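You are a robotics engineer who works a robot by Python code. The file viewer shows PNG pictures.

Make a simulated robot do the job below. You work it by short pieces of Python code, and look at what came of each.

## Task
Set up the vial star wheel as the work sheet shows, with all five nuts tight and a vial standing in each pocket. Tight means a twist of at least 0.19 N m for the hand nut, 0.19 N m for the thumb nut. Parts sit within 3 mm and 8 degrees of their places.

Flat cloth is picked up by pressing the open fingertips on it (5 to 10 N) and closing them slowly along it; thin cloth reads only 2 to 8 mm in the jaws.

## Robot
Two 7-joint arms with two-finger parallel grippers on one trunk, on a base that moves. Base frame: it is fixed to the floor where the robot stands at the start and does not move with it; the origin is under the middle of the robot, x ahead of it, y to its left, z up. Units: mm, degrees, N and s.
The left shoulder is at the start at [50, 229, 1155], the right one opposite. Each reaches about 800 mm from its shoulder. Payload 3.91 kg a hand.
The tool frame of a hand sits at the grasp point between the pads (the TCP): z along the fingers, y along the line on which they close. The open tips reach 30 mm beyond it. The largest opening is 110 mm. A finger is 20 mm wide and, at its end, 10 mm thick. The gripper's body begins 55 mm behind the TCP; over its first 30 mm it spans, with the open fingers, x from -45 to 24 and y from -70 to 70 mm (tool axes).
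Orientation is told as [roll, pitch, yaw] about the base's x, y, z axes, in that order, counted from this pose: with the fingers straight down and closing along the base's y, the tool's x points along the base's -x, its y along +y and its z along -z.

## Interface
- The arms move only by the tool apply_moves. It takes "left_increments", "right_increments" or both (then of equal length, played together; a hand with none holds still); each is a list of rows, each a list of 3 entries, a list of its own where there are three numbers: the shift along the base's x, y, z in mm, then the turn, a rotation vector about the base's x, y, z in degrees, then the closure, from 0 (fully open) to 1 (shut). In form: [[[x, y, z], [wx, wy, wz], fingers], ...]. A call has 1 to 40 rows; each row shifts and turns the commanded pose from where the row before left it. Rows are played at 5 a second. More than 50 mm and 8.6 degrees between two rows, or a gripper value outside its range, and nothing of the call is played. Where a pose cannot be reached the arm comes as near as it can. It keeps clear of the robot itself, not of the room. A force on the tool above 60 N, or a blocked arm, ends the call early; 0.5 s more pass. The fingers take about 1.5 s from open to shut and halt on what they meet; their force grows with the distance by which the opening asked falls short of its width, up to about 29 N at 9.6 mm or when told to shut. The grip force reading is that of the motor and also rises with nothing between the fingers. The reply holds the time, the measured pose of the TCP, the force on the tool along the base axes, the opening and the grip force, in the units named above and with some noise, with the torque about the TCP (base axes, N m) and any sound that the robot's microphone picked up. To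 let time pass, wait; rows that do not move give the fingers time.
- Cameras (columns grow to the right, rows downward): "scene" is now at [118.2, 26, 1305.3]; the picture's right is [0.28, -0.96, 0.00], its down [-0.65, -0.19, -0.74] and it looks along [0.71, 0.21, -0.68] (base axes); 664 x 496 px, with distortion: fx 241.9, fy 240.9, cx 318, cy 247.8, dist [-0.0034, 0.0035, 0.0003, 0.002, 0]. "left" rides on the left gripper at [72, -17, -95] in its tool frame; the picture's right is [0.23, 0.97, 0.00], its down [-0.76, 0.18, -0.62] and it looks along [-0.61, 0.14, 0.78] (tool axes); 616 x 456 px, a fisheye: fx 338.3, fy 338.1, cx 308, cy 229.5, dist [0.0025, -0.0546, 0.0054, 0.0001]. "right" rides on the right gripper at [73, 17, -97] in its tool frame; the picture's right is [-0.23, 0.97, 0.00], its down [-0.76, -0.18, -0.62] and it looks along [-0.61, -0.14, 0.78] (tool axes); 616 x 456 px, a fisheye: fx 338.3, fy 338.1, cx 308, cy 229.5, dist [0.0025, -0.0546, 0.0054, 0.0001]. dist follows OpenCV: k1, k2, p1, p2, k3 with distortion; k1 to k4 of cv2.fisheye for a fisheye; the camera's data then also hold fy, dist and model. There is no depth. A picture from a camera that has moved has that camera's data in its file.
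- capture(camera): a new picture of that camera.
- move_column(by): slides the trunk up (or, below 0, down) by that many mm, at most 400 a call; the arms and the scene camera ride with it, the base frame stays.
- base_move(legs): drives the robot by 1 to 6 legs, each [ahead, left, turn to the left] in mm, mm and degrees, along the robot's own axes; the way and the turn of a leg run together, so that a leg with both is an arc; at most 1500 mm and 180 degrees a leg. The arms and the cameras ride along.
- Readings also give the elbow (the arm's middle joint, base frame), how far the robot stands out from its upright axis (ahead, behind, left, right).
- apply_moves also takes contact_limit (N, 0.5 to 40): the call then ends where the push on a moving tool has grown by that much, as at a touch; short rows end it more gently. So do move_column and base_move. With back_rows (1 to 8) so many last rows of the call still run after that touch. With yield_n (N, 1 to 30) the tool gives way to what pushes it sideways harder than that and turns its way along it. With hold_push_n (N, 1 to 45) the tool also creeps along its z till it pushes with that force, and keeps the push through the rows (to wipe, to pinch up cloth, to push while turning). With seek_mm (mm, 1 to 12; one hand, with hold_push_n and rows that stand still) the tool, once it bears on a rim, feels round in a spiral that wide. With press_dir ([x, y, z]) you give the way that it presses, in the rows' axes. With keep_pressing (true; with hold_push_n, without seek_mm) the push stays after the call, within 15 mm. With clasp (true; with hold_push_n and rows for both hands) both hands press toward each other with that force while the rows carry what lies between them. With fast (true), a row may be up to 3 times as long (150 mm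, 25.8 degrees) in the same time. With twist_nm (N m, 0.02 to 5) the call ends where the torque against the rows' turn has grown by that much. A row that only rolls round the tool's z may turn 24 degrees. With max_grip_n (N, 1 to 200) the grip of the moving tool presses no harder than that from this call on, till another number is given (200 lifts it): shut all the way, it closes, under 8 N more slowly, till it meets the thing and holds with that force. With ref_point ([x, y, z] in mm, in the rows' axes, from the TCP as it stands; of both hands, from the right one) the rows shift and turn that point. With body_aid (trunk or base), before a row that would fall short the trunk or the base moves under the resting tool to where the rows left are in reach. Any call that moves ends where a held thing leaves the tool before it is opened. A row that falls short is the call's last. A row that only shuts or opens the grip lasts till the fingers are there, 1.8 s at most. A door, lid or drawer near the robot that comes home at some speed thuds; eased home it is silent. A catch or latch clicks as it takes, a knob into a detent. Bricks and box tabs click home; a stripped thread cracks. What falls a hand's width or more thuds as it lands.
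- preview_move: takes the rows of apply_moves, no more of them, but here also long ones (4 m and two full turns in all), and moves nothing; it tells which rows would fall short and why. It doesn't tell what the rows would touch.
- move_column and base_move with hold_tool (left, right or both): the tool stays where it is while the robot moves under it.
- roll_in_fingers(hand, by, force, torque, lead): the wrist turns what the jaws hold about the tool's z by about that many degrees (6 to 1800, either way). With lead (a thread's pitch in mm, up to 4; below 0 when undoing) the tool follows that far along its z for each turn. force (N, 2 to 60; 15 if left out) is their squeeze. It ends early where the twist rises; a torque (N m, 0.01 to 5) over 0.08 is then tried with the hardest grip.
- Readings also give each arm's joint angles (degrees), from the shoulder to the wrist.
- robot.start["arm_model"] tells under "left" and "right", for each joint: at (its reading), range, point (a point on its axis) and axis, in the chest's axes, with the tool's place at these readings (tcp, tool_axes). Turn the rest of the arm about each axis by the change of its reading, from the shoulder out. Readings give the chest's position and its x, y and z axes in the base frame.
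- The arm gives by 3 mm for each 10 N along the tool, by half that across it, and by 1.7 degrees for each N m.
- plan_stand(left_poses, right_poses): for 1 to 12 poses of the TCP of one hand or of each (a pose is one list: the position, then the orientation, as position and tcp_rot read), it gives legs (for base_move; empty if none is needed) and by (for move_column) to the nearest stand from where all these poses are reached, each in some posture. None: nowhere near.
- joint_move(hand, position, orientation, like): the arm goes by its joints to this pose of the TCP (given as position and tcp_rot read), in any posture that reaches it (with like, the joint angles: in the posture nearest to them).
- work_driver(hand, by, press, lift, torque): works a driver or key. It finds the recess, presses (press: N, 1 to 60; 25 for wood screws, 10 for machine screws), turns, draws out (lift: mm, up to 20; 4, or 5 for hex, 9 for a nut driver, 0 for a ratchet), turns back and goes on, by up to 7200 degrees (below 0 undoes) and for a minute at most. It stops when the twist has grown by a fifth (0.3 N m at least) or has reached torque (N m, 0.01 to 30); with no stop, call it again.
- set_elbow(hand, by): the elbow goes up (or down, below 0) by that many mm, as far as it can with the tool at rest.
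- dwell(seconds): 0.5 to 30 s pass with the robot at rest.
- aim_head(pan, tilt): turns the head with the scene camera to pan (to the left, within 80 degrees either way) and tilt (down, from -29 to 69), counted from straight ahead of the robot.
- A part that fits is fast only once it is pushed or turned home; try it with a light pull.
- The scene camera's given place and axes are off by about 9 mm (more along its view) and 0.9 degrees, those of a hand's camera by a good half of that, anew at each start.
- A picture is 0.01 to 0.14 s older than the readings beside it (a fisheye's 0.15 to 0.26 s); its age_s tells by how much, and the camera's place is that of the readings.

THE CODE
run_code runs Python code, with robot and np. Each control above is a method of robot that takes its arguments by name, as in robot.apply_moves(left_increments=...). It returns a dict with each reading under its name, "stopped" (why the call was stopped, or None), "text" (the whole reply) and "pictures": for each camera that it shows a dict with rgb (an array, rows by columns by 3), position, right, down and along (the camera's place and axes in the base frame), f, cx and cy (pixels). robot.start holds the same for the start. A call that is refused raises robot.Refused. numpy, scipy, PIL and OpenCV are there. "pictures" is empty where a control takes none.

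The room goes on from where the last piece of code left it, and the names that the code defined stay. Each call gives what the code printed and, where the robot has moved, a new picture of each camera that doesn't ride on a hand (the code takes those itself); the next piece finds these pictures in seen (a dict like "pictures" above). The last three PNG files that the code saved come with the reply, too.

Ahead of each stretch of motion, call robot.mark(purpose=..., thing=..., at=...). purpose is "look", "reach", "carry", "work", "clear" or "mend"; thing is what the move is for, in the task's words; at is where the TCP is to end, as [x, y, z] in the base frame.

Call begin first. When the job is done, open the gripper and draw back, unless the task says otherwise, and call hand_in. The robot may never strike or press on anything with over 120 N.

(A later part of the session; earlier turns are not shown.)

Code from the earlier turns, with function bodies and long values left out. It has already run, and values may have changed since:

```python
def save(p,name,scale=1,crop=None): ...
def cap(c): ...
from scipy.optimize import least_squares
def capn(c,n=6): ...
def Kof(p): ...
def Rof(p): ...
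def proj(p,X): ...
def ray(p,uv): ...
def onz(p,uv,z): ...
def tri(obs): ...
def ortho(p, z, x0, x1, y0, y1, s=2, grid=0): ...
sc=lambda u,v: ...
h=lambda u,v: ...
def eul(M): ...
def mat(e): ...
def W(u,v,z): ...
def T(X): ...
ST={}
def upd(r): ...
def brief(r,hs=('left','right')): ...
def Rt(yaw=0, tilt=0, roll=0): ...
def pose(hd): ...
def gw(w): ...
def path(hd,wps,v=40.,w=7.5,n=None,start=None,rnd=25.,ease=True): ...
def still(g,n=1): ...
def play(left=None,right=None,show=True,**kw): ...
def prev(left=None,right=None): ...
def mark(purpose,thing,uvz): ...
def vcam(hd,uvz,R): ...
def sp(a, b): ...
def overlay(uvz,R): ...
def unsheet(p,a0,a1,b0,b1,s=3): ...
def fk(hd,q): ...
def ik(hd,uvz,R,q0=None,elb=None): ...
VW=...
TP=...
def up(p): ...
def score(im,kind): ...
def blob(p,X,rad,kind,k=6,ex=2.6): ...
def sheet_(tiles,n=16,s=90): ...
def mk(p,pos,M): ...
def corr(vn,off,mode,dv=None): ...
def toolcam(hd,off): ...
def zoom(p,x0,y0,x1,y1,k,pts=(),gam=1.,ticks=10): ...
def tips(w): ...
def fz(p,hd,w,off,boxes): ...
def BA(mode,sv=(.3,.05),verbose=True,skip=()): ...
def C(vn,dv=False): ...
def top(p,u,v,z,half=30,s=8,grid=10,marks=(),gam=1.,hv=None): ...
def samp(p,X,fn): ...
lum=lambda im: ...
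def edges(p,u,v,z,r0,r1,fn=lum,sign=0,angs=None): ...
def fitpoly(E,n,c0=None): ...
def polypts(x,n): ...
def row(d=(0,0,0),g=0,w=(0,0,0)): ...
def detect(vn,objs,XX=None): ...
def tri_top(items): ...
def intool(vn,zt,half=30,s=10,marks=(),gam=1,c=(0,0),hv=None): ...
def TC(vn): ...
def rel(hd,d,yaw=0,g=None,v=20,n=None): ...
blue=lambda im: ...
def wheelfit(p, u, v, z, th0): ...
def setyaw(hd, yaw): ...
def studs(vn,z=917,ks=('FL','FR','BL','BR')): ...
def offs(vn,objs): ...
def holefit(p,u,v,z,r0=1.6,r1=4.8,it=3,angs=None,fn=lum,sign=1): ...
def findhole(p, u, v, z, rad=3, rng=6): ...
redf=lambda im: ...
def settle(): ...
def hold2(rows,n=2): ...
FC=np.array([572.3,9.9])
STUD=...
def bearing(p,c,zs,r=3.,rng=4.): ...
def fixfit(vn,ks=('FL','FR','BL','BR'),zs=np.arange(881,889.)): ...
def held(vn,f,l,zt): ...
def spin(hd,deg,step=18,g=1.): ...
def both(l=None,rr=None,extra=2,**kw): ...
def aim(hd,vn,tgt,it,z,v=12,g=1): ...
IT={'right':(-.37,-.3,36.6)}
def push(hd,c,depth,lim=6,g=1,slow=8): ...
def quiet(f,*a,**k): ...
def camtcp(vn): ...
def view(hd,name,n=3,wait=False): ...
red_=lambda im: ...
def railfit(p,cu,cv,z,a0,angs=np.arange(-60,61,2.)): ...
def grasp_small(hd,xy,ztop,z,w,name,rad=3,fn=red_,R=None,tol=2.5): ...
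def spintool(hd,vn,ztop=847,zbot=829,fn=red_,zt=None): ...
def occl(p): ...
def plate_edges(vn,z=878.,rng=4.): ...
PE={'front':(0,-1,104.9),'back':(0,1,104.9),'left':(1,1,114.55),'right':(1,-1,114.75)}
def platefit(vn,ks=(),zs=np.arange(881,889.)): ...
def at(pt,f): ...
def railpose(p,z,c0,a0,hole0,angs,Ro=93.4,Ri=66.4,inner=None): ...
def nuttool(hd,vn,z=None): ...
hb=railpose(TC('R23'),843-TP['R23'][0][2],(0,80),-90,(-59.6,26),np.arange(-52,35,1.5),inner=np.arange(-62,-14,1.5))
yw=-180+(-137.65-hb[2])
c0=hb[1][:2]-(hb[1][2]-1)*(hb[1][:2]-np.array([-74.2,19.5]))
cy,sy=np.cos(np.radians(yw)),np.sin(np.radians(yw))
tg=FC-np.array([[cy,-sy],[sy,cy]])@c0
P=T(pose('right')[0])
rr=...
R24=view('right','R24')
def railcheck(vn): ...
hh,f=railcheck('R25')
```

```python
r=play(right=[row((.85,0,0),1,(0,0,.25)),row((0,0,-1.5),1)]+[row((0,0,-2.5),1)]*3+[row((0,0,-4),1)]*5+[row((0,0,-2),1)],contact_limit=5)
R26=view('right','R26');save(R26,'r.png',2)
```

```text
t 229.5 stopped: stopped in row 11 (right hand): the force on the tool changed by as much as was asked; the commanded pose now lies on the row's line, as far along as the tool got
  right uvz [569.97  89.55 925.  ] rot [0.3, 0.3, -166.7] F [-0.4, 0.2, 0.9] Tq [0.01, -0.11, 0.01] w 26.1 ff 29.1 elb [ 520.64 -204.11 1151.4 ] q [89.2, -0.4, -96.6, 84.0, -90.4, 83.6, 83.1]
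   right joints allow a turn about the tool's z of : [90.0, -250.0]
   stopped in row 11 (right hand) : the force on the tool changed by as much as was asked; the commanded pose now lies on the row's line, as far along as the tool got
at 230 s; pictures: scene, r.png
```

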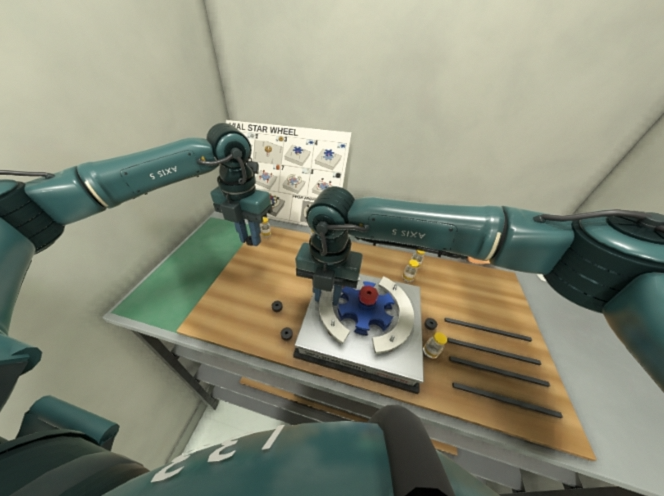

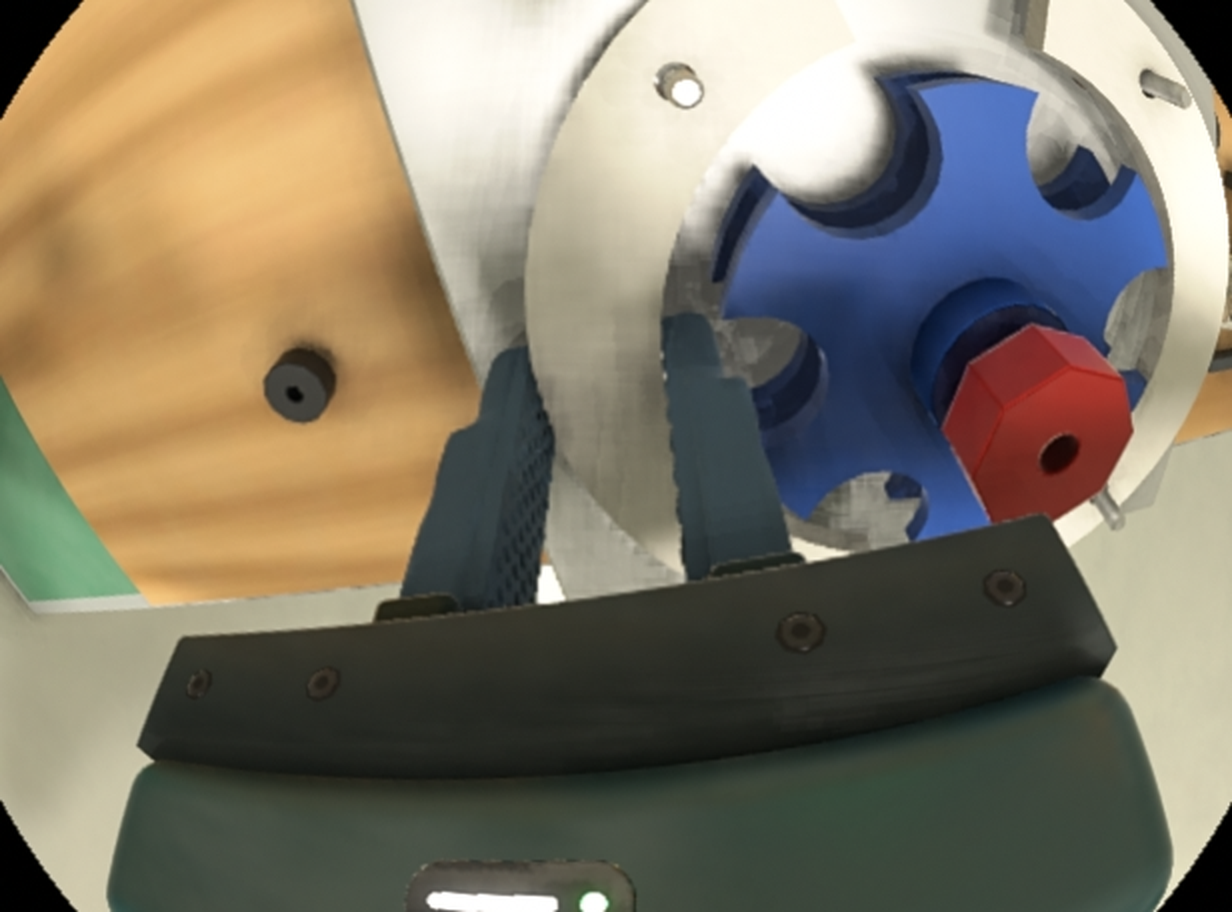

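```python
def nutfit(p,u,v,z=846.5,span=100):
    x,e=holefit(p,*findhole(p,u,v,z,3,5),z,1.5,5,fn=lambda im:np.log(lum(im)+8))
    d=x[:2]-T(p['position'])[:2];a0=np.degrees(np.arctan2(d[1],d[0]))
    E,g=edges(p,*x[:2],z,10.5,14,fn=lambda im:im[...,0]-im[...,2],sign=1,angs=a0+np.arange(-span,span,1.5))
    dd=E-x[:2];rr_=np.hypot(*dd.T);th=np.arctan2(dd[:,1],dd[:,0]);A=np.c_[np.ones(len(th)),np.cos(th),np.sin(th),np.cos(2*th),np.sin(2*th),np.cos(12*th),np.sin(12*th)]
    k=least_squares(lambda c:A@c-rr_,np.r_[12,np.zeros(6)],loss='soft_l1',f_scale=.15).x
    flat=(np.degrees(np.arctan2(-k[6],-k[5]))/12+15)%30-15
    print('  nut',x,e,'flat',round(flat,1),'amp',round(np.hypot(k[5],k[6]),2));return x,flat
for vn in('L5','L40','L41'): nutfit(C(vn),634,191.5,span=85)
for vn in('R15','R16','R17','L33','L35'): nutfit(C(vn),612,-135.7,span=85)
for vn in('L11','L12','R24','R26'): nutfit(C(vn),557,201.5,span=85)
for vn in('L29','L30','L20'): nutfit(C(vn),500.5,155.5,span=85)
save(np.hstack([top(C('R16'),612,-135.7,846.5,18,11,5,gam=.6),top(C('L12'),557,201.5,846.5,18,11,5,gam=.6),top(C('L30'),500.5,155.5,846.5,18,11,5,gam=.6)]),'s.png')
```

```text
nut [634.39 192.02   3.75] 0.1 flat -5.8 amp 0.13
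  nut [632.87 191.58   2.81] 0.09 flat -6.3 amp 0.09
  nut [632.88 191.3    2.9 ] 0.1 flat -4.7 amp 0.16
  nut [ 609.9  -135.7     2.84] 0.11 flat -11.7 amp 0.08
  nut [ 610.16 -136.08    2.75] 0.1 flat -10.3 amp 0.18
  nut [ 610.3  -136.24    2.82] 0.13 flat -12.9 amp 0.13
  nut [ 611.56 -135.87    2.69] 0.14 flat -6.7 amp 0.12
  nut [ 610.53 -133.97    2.66] 0.14 flat -7.1 amp 0.02
  nut [556.21 201.96   2.65] 0.09 flat 3.5 amp 0.08
  nut [556.65 203.15   2.75] 0.1 flat 2.0 amp 0.12
  nut [555.01 199.8    2.45] 0.15 flat 3.0 amp 0.11
  nut [556.71 200.41   2.43] 0.08 flat 4.4 amp 0.13
  nut [500.1  154.27   2.64] 0.11 flat 4.4 amp 0.11
  nut [499.66 154.58   2.71] 0.08 flat 2.8 amp 0.15
  nut [497.86 152.49   2.37] 0.16 flat 9.2 amp 0.14
at 230 s; pictures: s.png
```

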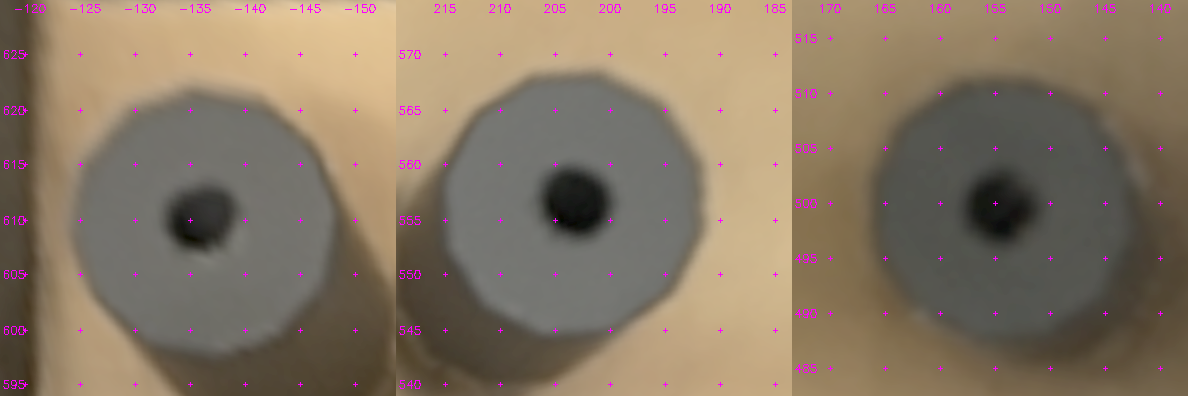

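```python
mark('clear','left guide rail',(570,89.5,995))
r=play(right=still(gw(35)),show=False)
mark('carry','thumb nut onto the back left stud',(*STUD['BL'],955))
rr=path('right',[((570,89.5,998),None,None),((600,-100,1000),Rt(-115),None),((610.5,-135.8,965),Rt(-101),gw(38)),((610.5,-135.8,905),None,gw(38))],v=38,rnd=15)
l=still(1.,3)+path('left',[((633,90,992),Rt(255),1),((631.8,63.4,987),Rt(270),1)],v=30,w=7.8)
print(len(l),len(rr));prev(l,rr)
r=both(l,rr)
L43=view('left','L43');R27=view('right','R27');save(L43,'l.png',2);save(R27,'r.png',2)
x4,fl=nutfit(C('R27'),610.5,-135.8,span=85)
f=platefit('L43')
save(studs('L43',918.5),'s.png')
```

```text
17 16
every row is in reach
t 234.2 stopped: None
  left uvz [632.83  64.44 986.4 ] rot [0.0, -0.1, -77.9] F [0.0, -0.5, 0.0] Tq [-0.03, 0.0, 0.02] w 22.9 ff 29.3 elb [ 502.76  330.8  1124.7 ] q [82.6, 22.2, -76.8, 91.2, -96.7, 100.4, 157.9]
  right uvz [ 610.55 -135.09  904.5 ] rot [-0.3, 0.0, -89.2] F [-0.6, -0.6, 0.3] Tq [-0.04, 0.04, 0.03] w 38.4 ff 0.1 elb [ 467.05 -396.57 1130.6 ] q [84.2, 36.8, -93.9, 101.4, -95.7, 83.9, -13.8]
   left_mean force : [-0.09, -0.2, 0.08]
   right_mean force : [-0.04, 0.16, -0.02]
   left joints allow a turn about the tool's z of : [330.0, -10.0]
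   right joints allow a turn about the tool's z of : [180.0, -150.0]
  nut [ 609.73 -136.75    3.29] 0.06 flat -10.8 amp 0.13
  plate {'front': 4, 'back': 16, 'left': 39} du dv dz dyaw [-1.92 -1.63 -0.07  0.66] res 1.23
at 234 s; pictures: scene, l.png, r.png, s.png
```

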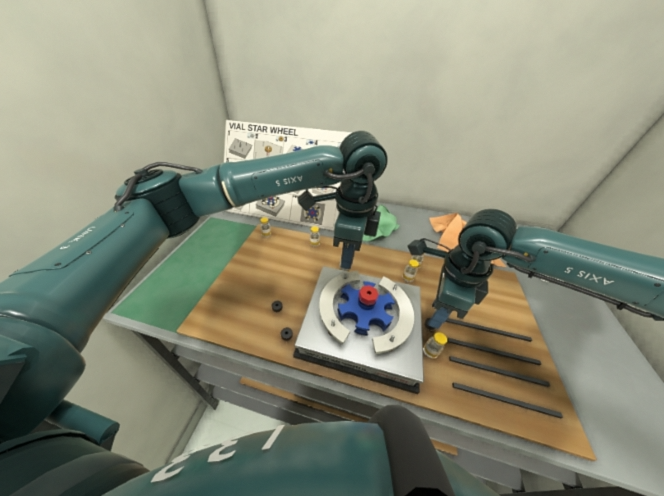

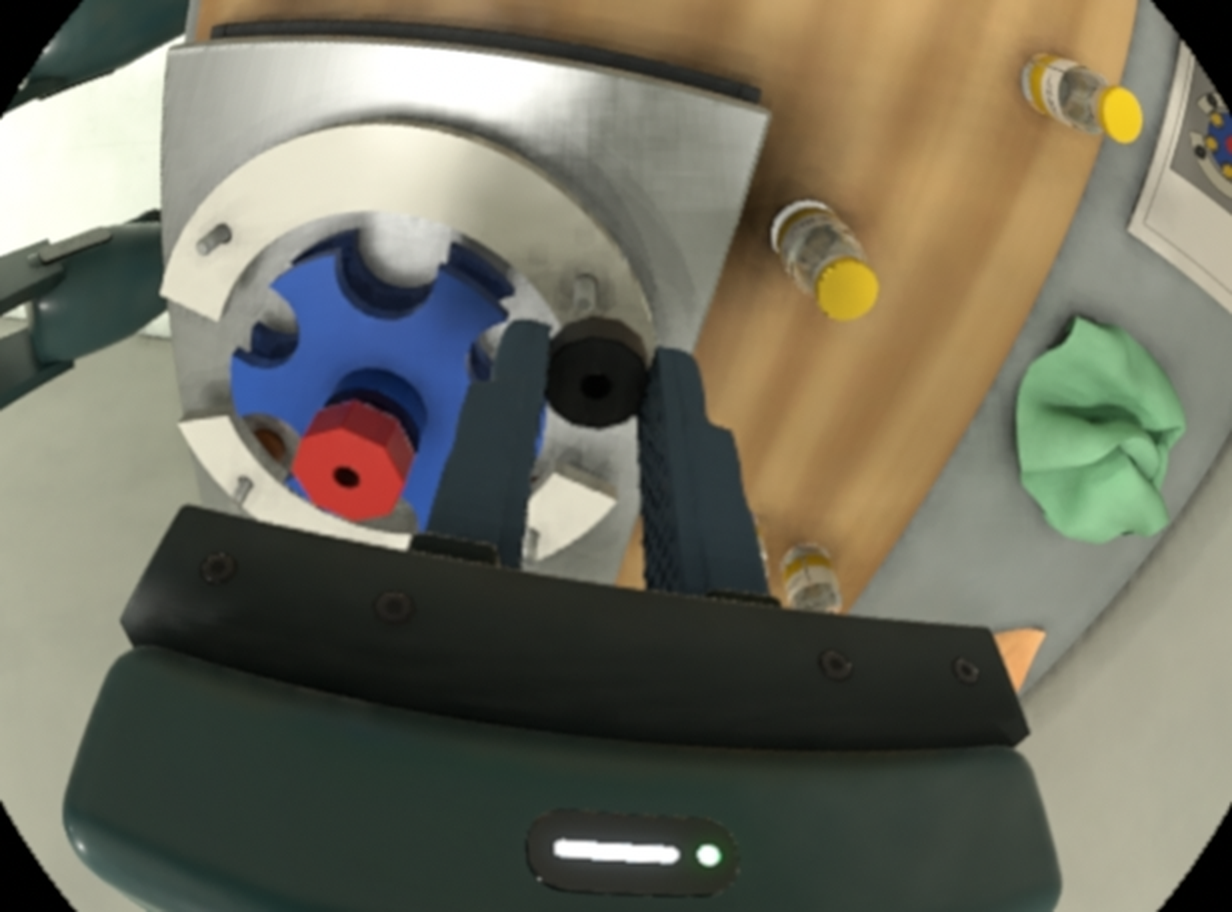

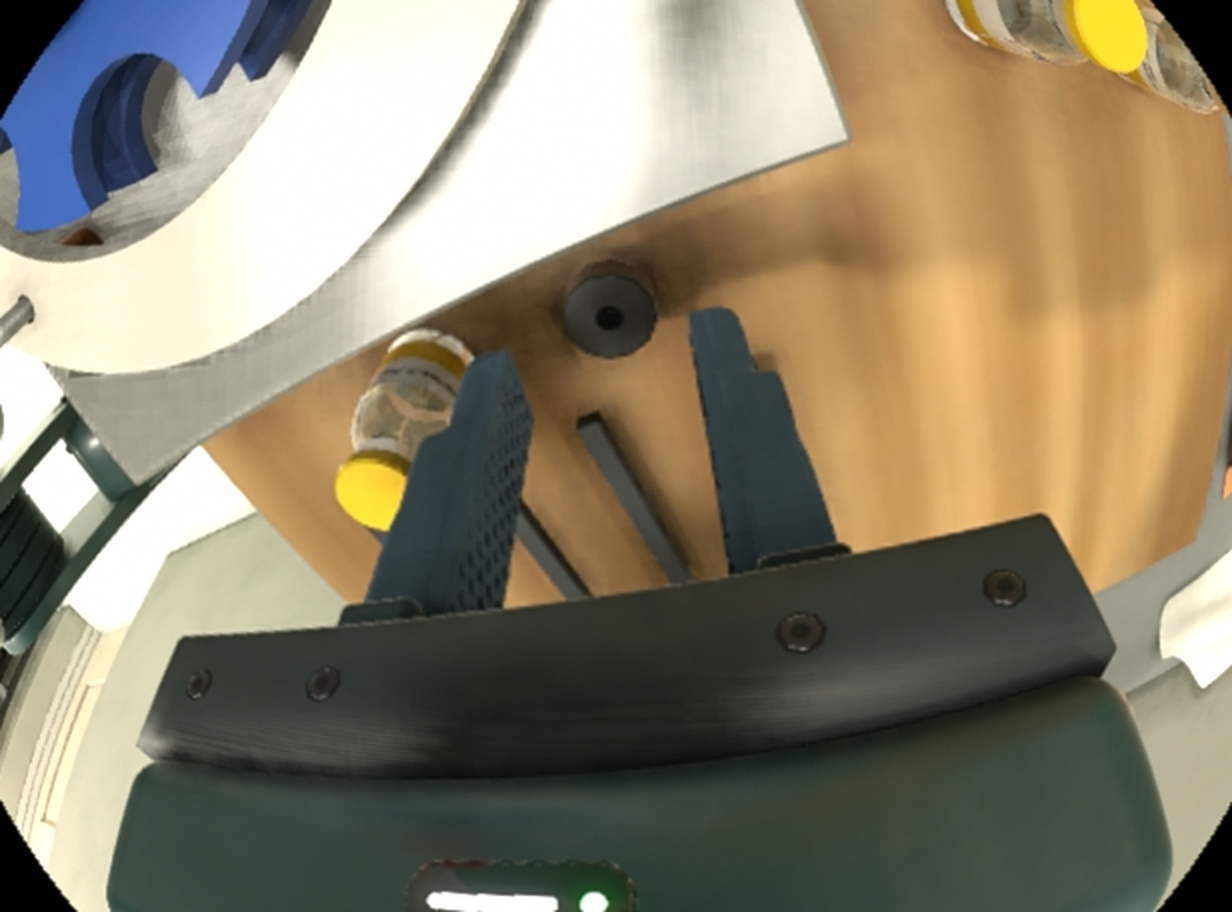

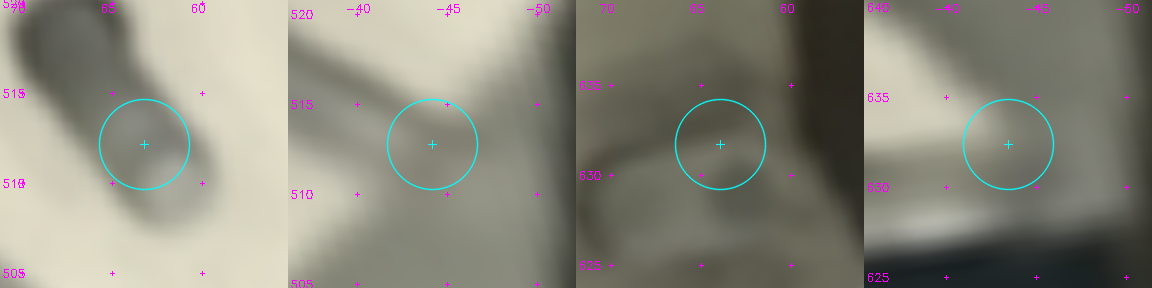

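```python
def sfit(vn,ks,zs=np.arange(906.5,912.,.5),r=2.6,rng=4.5):
    p=C(vn);A=[];b=[]
    for k in ks:
        n,o,w,q,dist=bearing(p,STUD[k],zs,r,rng);print('  ',k,n,round(o,2),'w',round(w,1),'q',round(q,2),'d',round(dist))
        if q>.04 and dist>15 and 4<w<6.8: A.append(n);b.append(o)
    d=np.linalg.lstsq(np.array(A),np.array(b),rcond=None)[0];print('  shift',d,'res',np.array(A)@d-b);return d
d=sfit('L43',('BL','FL','FR'))
o=plate_edges('L43')
for k,v in o.items(): print(k,v[0][::3],v[1][::3])
save(np.hstack([top(C('L43'),*STUD[k],904.5,12,16,5,marks=[(*(np.array(STUD[k])+d),3.6)],gam=.8) for k in('BL','FL','FR')]),'s.png')
IT['left']=nuttool('left','L43',868.4)
save(intool('L43',21.9,20,14,gam=.4,marks=[(IT['left'][0],IT['left'][1],3),(IT['left'][0],IT['left'][1],12.2)]),'l.png')
```

```text
BL [0.99 0.17] 2.83 w 5.8 q 0.09 d 82
   FL [ 0.61 -0.79] 0.5 w 6.0 q 0.45 d 133
   FR [ 0.87 -0.49] -1.32 w 5.9 q 0.19 d 216
  shift [1.7  2.22] res [-0.78 -1.23  1.73]
front [20. 45.] [2.9  3.05]
back [-70.  35.  50.  65.  80.  95.] [ 2.35 -3.45 -2.9  -2.7  -2.35 -2.9 ]
left [-95. -80. -65. -50. -35. -20.  -5.  10.  25.  40.  55.  70.  85.] [-2.45 -2.4  -2.4  -2.15 -2.35 -2.15 -2.25 -2.05 -2.   -1.95  0.45  0.35  0.65]
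  nut in tool [-0.61  0.2   3.2 ] 0.1 21.899999999999977
at 234 s; pictures: s.png, l.png
```

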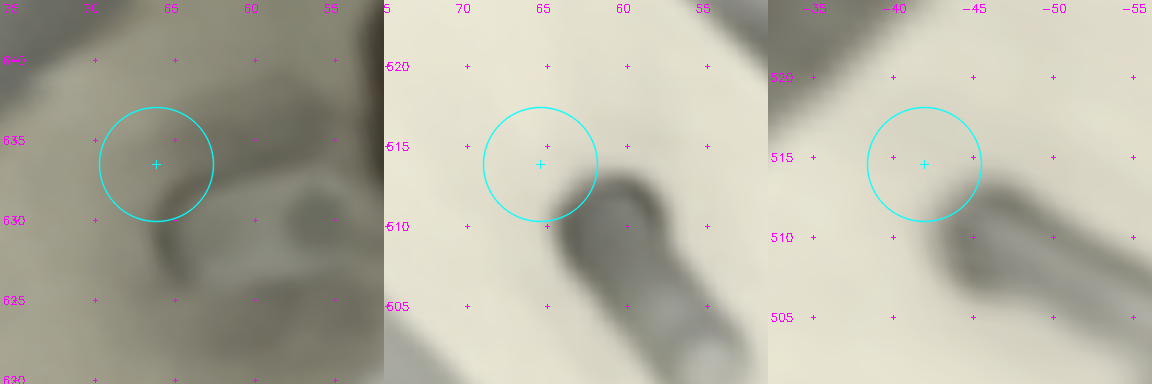

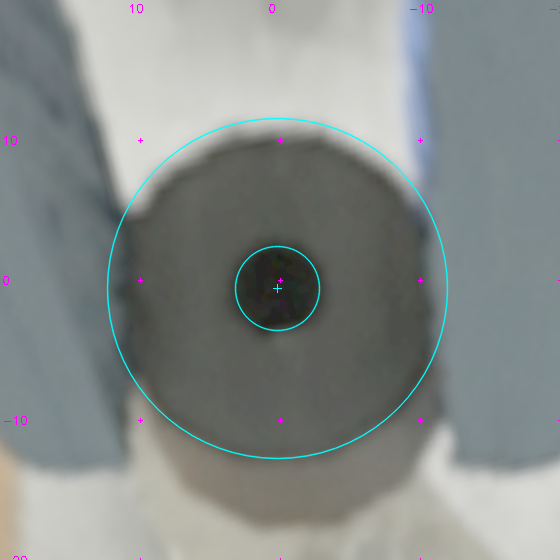

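```python
IT['left']=(-.75,.2,39.4)
l=aim('left','L43',(629.2,62.2),IT['left'],961)
rr=path('right',[((609.8,-136.5,871.5),Rt(-101),gw(36))],v=12)
r=both(l,rr)
L44=view('left','L44');R28=view('right','R28');x4,fl=nutfit(C('R28'),610,-136.5,span=60)
def robustplate(vn,keys):
    o=plate_edges(vn);out={}
    for k in keys:
        if k in o: out[k]=(round(float(np.median(o[k][1])*PE[k][1]),2),len(o[k][0]))
    print('  edges',out);return out
robustplate('L44',('back','left','front','right'));d=sfit('L44',('FL','FR'));print(held('L44',*IT['left']))
save(np.hstack([top(C('L44'),*STUD[k],904.5,12,16,5,gam=.8) for k in('BL','FL','FR')]),'s.png');save(L44,'l.png',2)
```

```text
correction [-3.81 -2.92]
t 235.7 stopped: None
  left uvz [629.28  61.71 960.  ] rot [0.1, -0.1, -78.0] F [-0.1, 1.0, -0.3] Tq [0.01, -0.03, -0.01] w 22.8 ff 29.4 elb [ 501.82  332.63 1114.7 ] q [81.6, 22.6, -79.6, 92.3, -97.5, 97.3, 158.7]
  right uvz [ 610.43 -137.62  871.7 ] rot [0.3, 0.2, -89.3] F [0.6, -0.3, 0.2] Tq [0.05, -0.03, 0.01] w 36.8 ff 0.1 elb [ 466.57 -397.9  1115.6 ] q [82.6, 36.7, -97.2, 100.7, -98.2, 79.6, -13.7]
   left_mean force : [-0.15, 0.13, -0.3]
   right_mean force : [-0.36, -0.03, 0.4]
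   left joints allow a turn about the tool's z of : [330.0, -10.0]
   right joints allow a turn about the tool's z of : [190.0, -150.0]
  nut [ 610.96 -137.48    3.13] 0.08 flat -10.2 amp 0.13
  edges {'back': (-1.15, 16), 'left': (-2.6, 38)}
   FL [ 0.61 -0.79] 1.68 w 5.8 q 0.22 d 129
   FR [ 0.88 -0.48] -6.32 w 4.9 q 0.01 d 212
  shift [ 1.02 -1.33] res [0.]
[629.53  62.37 920.96]
at 236 s; pictures: scene, s.png, l.png
```

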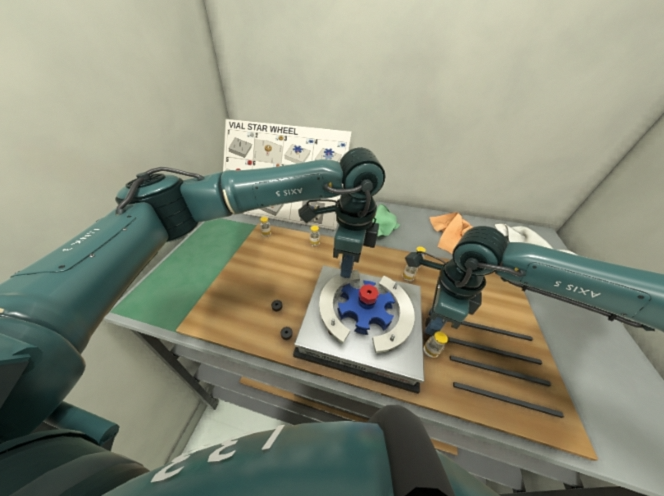

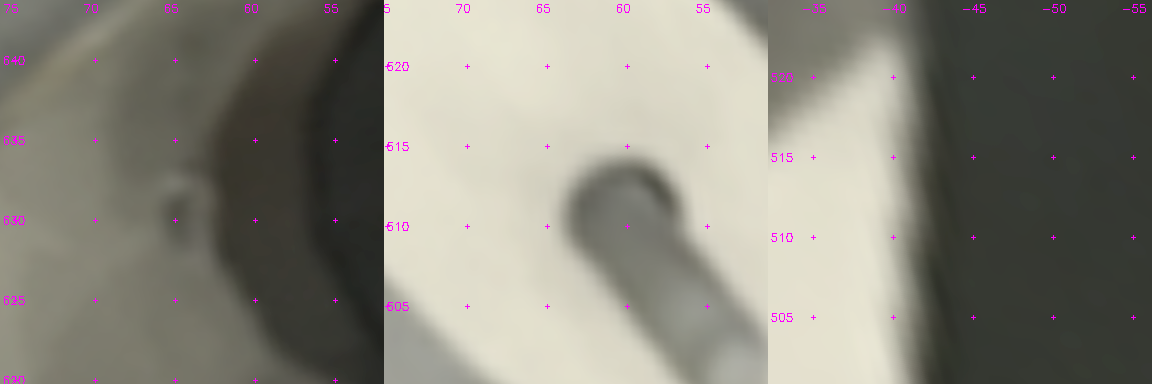

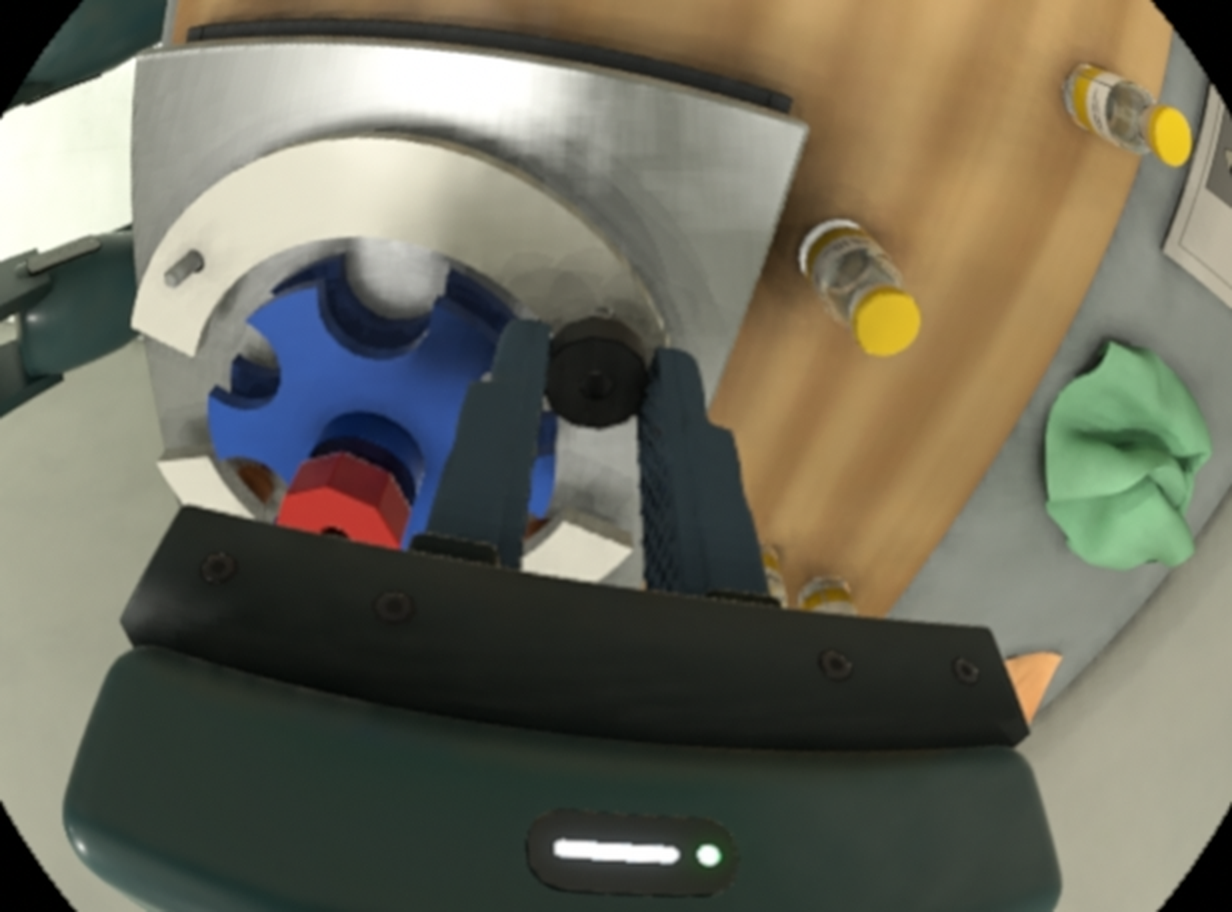

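```python
mark('reach','thumb nut at the right',(610.8,-137.5,871.5))
r=play(left=[row((.9,-.7,0),1)],right=[row((.3,0,0),1)],show=False)
r=both(still(1.),still(1.),extra=2)
view('right','R29');IT['right']=nuttool('right','R29',(TP['R28'][0][2]+TP['R29'][0][2])/2)
assert 20<ST['right_width']<26
mark('carry','thumb nut, held ready beside the base',(620,-215,990))
P=T(pose('right')[0])
r=both(None,path('right',[((P[0],P[1],950),None,1),((620,-215,990),Rt(-30),1)],v=30,w=7.8))
view('left','L45');robustplate('L45',('back','left'));print(held('L45',*IT['left']))
```

```text
t 237.2 stopped: None
  left uvz [629.84  60.98 960.4 ] rot [0.0, -0.1, -78.0] F [-0.1, -0.6, 0.0] Tq [0.02, 0.0, 0.02] w 22.8 ff 29.3 elb [ 498.04  330.68 1114.2 ] q [81.6, 22.4, -79.6, 92.1, -97.6, 97.3, 158.6]
  right uvz [ 610.41 -137.21  871.3 ] rot [0.3, 0.0, -89.0] F [0.3, -0.3, 0.2] Tq [-0.04, -0.01, -0.03] w 22.8 ff 29.2 elb [ 468.51 -396.47 1120.8 ] q [82.6, 36.5, -97.2, 100.7, -98.4, 79.7, -13.8]
   left_mean force : [0.1, 0.0, 0.09]
   right_mean force : [0.18, 0.28, -0.09]
   left joints allow a turn about the tool's z of : [330.0, -10.0]
   right joints allow a turn about the tool's z of : [190.0, -150.0]
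  nut in tool [-0.44 -0.08  3.26] 0.06 24.81520850037907
t 240.5 stopped: None
  right uvz [ 620.92 -214.28  991.3 ] rot [0.1, 0.0, -18.1] F [0.2, -0.1, -0.2] Tq [0.0, -0.01, 0.02] w 22.8 ff 29.4 elb [ 428.3  -446.61 1168.3 ] q [93.3, 48.6, -89.5, 102.8, -87.3, 92.5, -95.8]
   left_mean force : [-0.38, 0.26, -0.29]
   right_mean force : [0.12, 0.13, 0.06]
   right joints allow a turn about the tool's z of : [270.0, -70.0]
  edges {'back': (-1.25, 16), 'left': (-2.15, 38)}
[630.03  61.74 921.24]
at 241 s; pictures: scene
```

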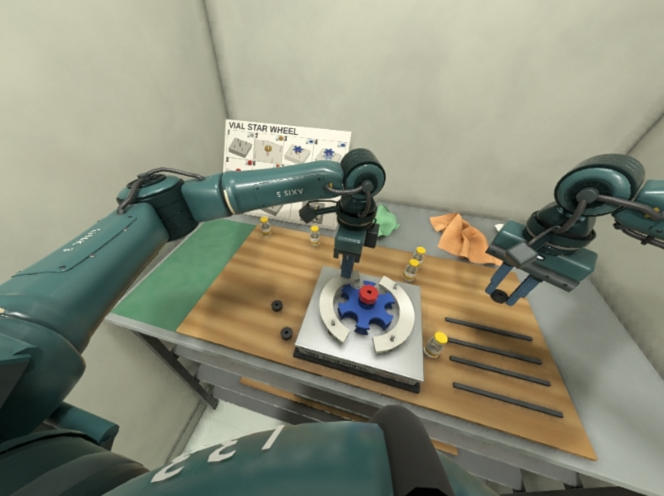

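```python
mark('work','thumb nut on the back left stud',(*STUD['BL'],947))
r=play(left=[row((.35,.25,-1.5),1)]+[row((0,0,-1.5),1)]*11,contact_limit=4)
view('left','L46');print(TP['L46'][0][2]);save(VW['L46'][1],'l.png',2)
```

```text
t 241.9 stopped: stopped in row 5 (left hand): the force on the tool changed by as much as was asked; the commanded pose now lies on the row's line, as far along as the tool got
  left uvz [629.04  61.05 959.4 ] rot [0.0, -0.1, -78.1] F [-0.7, 0.3, 0.7] Tq [-0.01, -0.01, 0.02] w 22.8 ff 29.2 elb [ 499.72  331.85 1114.6 ] q [81.4, 22.4, -79.7, 91.9, -97.8, 97.1, 158.4]
   left joints allow a turn about the tool's z of : [330.0, -10.0]
   stopped in row 5 (left hand) : the force on the tool changed by as much as was asked; the commanded pose now lies on the row's line, as far along as the tool got
959.3263500366519
at 242 s; pictures: scene, l.png
```

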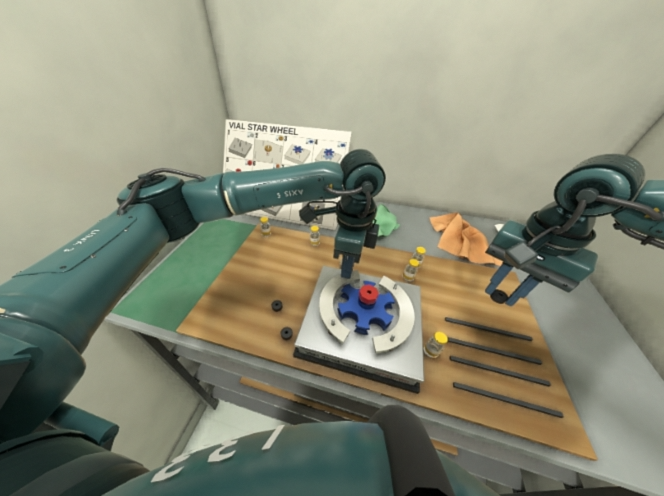

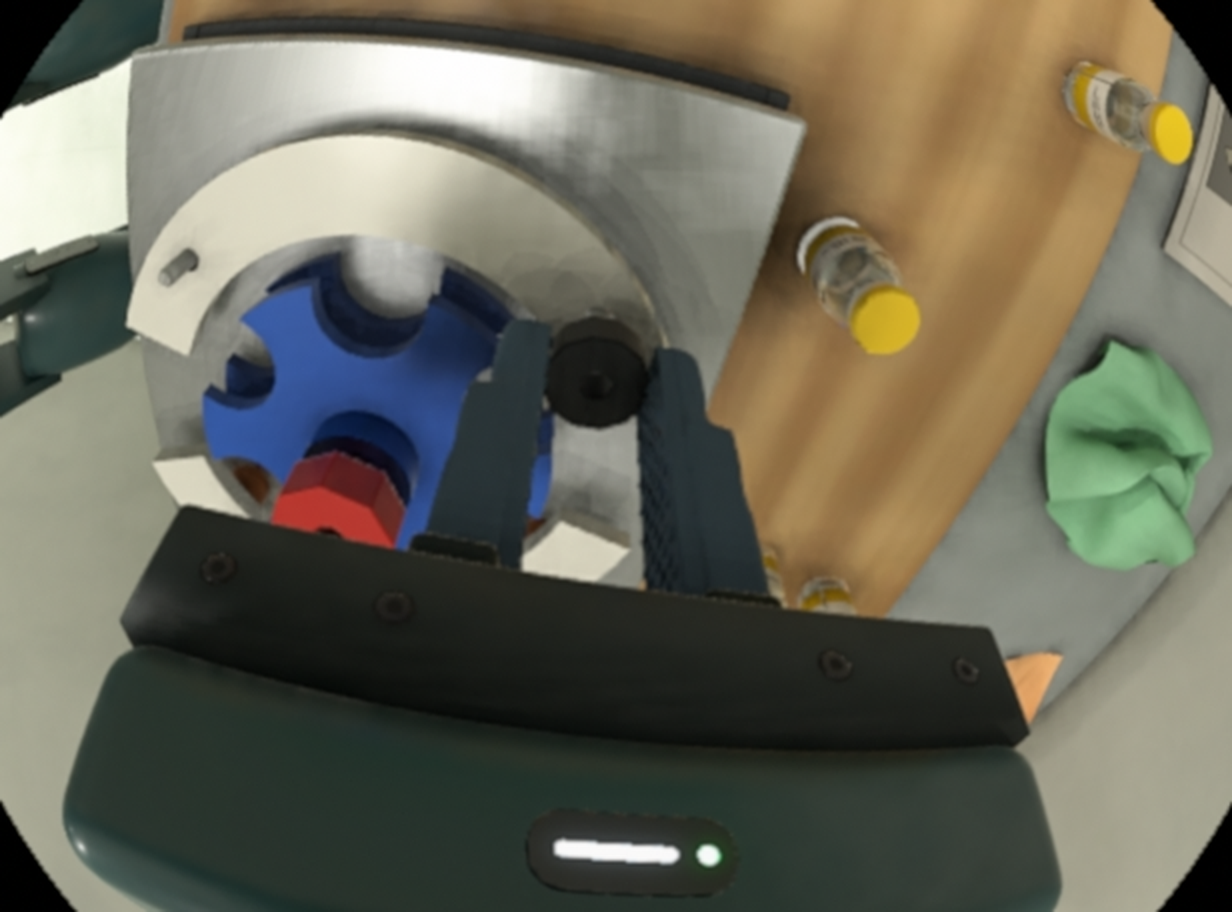

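```python
robustplate('L46',('back','left'));print(held('L46',*IT['left']))
r=play(left=still(1.,3),hold_push_n=5,seek_mm=2)
view('left','L47',wait=True);robustplate('L47',('back','left'));print(held('L47',*IT['left']));save(VW['L47'][1],'l.png',2)
```

```text
edges {'back': (-2.6, 17), 'left': (-2.4, 38)}
[629.25  61.73 919.93]
t 245.7 stopped: stopped in row 3 (left hand): it sank and bears again, or is held from two sides; the commanded pose is now the measured one
  left uvz [629.77  63.04 948.2 ] rot [0.1, -0.1, -78.0] F [-0.5, -0.3, -0.1] Tq [-0.02, -0.06, -0.01] w 22.2 ff 29.0 elb [ 499.52  333.84 1108.1 ] q [80.4, 22.8, -80.2, 92.2, -98.7, 96.1, 158.3]
   left_mean force : [-0.08, 0.18, 3.26]
   right_mean force : [-0.18, -0.03, -0.12]
   left joints allow a turn about the tool's z of : [330.0, -10.0]
   the left tool went since the first touch : [-0.7, 1.6, -10.0]
   stopped in row 3 (left hand) : it sank and bears again, or is held from two sides; the commanded pose is now the measured one
  edges {'back': (-1.2, 16), 'left': (-2.0, 38)}
[630.07  63.7  909.83]
at 246 s; pictures: scene, l.png
```

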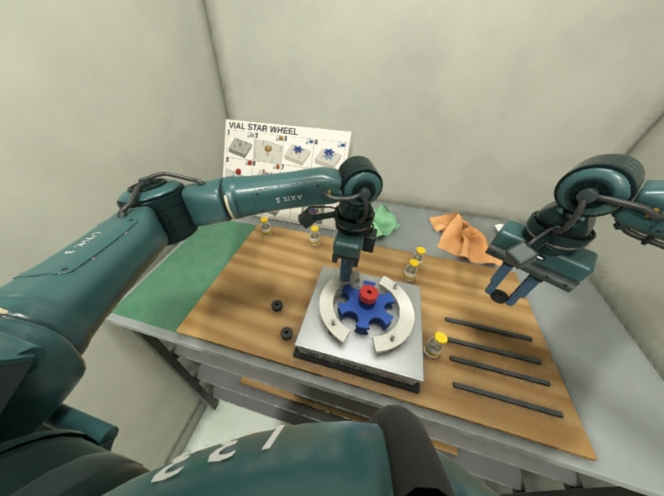

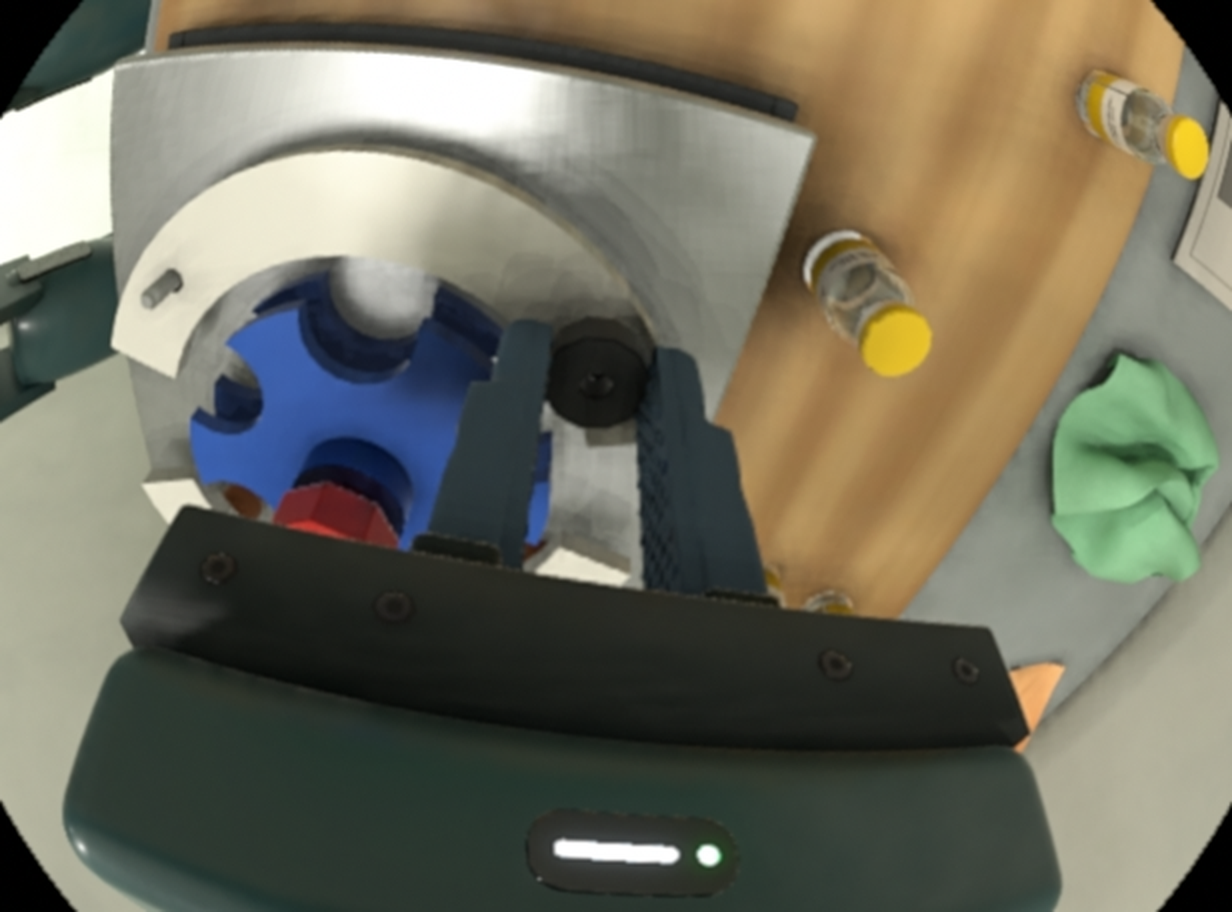

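```python
def refpt(hd,f,l=0): return (pose(hd)[1]@np.array([-f,l,0])).tolist()
r=play(left=hold2(spin('left',300)),hold_push_n=2.5,twist_nm=.18,ref_point=refpt('left',-.4))
view('left','L48');robustplate('L48',('back','left'));print(held('L48',*IT['left']));save(VW['L48'][1],'l.png',2)
```

```text
t 250.3 stopped: None
  left uvz [630.77  63.44 948.  ] rot [-0.1, -0.3, -18.0] F [-0.4, 0.9, 2.6] Tq [0.02, -0.01, 0.0] w 22.2 ff 29.8 elb [ 499.75  334.4  1136.3 ] q [86.1, 23.4, -87.8, 92.0, -93.7, 90.5, -141.4]
   left_mean force : [0.59, 0.68, 1.78]
   right_mean force : [-0.23, 0.14, -0.02]
   left joints allow a turn about the tool's z of : [30.0, -310.0]
  edges {'back': (-0.25, 24), 'left': (-0.8, 21)}
[630.42  63.83 908.36]
at 250 s; pictures: scene, l.png
```

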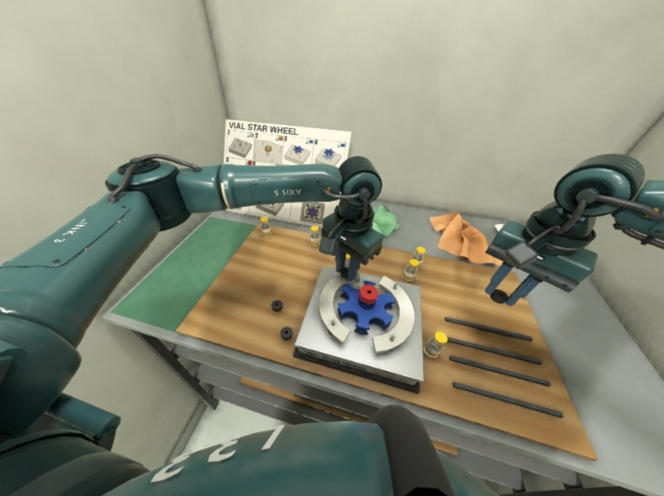

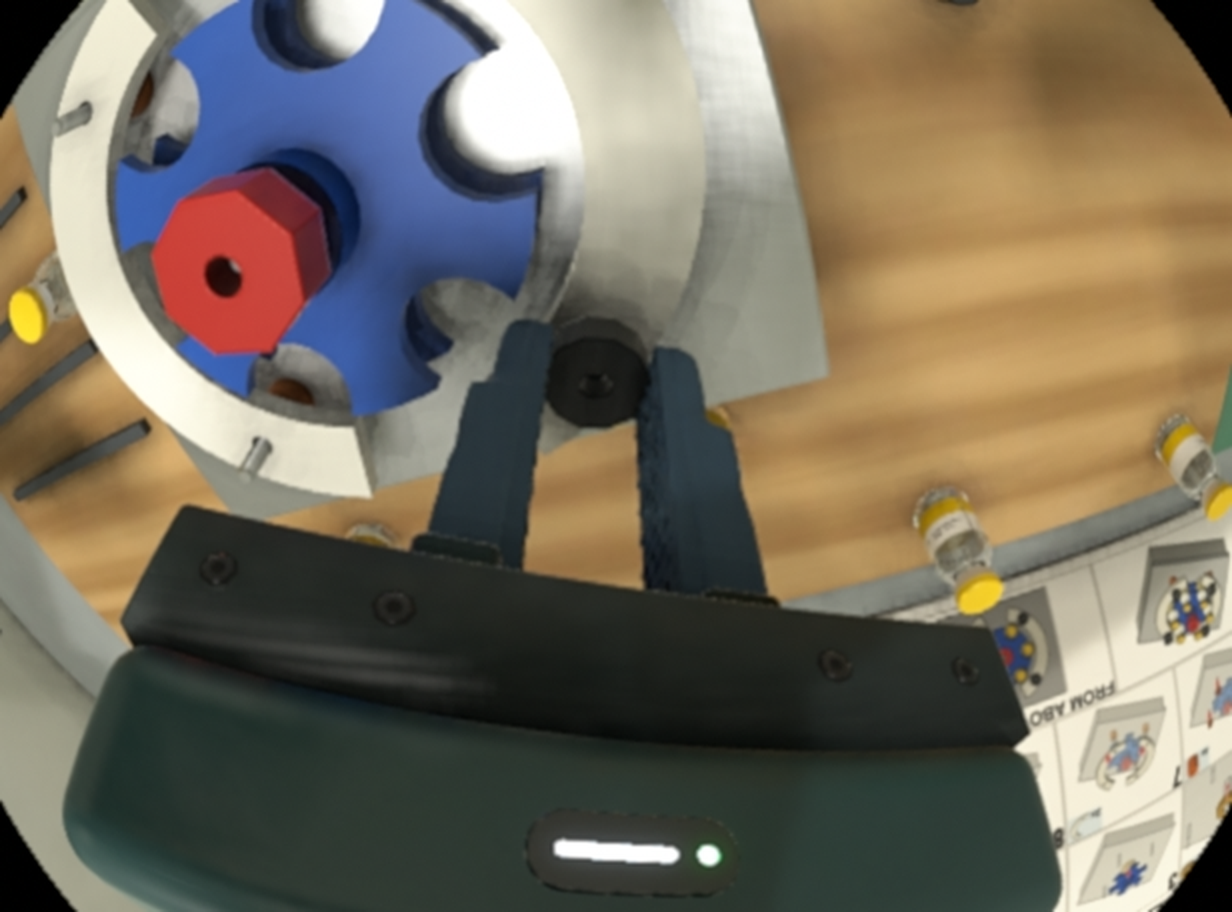

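```python
def nutheight(hd,k,name):
    # height of the nut's top: where its hole lies over the stud, base located by the plate's edges
    view(hd,name);p=C(name);o=plate_edges(name);sh=np.zeros(2)
    for ax,keys in((0,('back','front')),(1,('left','right'))):
        near={0:'back' if k[0]=='B' else 'front',1:'left' if k[1]=='L' else 'right'}[ax]
        for kk in (near,)+keys:
            if kk in o and len(o[kk][0])>=8: sh[ax]=np.median(o[kk][1])*PE[kk][1];break
        else: sh[ax]=np.nan
    z0=923.;P=T(TP[name][0]);x,e=holefit(p,*findhole(p,P[0],P[1],z0,3,5),z0,1.5,5,fn=lambda im:np.log(lum(im)+8))
    cam=T(p['position']);st=np.array(STUD[k])+sh;d=x[:2]-cam[:2];t=(st-cam[:2])@d/(d@d)
    z=cam[2]+(z0-cam[2])*t;print('  nut top',round(z,2),'side',np.round(cam[:2]+d*t-st,2),'shift',sh,'fit',x[2].round(2),e,'tcp',P);return z
def stroke(hd,deg=300,shift=(0,0,0),w=32,grip=10,tw=.12):
    play(**{hd:[row((0,0,0),gw(w))]},show=False)
    rows=([row(shift,gw(w))] if any(shift) else [])+spin(hd,-deg,22,gw(w))
    r=play(**{hd:rows},show=False)
    if r['stopped']: brief(r,[hd]);return r
    play(**{hd:still(1.)},max_grip_n=grip,show=False)
    return play(**{hd:hold2(spin(hd,deg,18),1)},twist_nm=tw)
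nutheight('left','BL','L48')
r=stroke('left',shift=(-.6,.55,.3));nutheight('left','BL','L49');save(VW['L49'][1],'l.png',2)
```

```text
nut top 924.87 side [-0.17 -0.47] shift [-0.1  -0.35] fit 2.82 0.49 tcp [630.77  63.44 947.77]
t 259.9 stopped: None
  left uvz [630.05  63.39 946.5 ] rot [-0.1, -0.3, -18.1] F [0.8, 0.2, 1.6] Tq [0.01, -0.02, 0.06] w 23.9 ff 8.9 elb [ 501.7   336.85 1132.9 ] q [85.6, 23.5, -87.4, 92.4, -94.2, 90.8, -141.3]
   left joints allow a turn about the tool's z of : [30.0, -310.0]
  nut top 923.75 side [-0.45 -1.26] shift [1.52 0.15] fit 2.42 0.37 tcp [630.05  63.39 947.67]
at 260 s; pictures: scene, l.png
```

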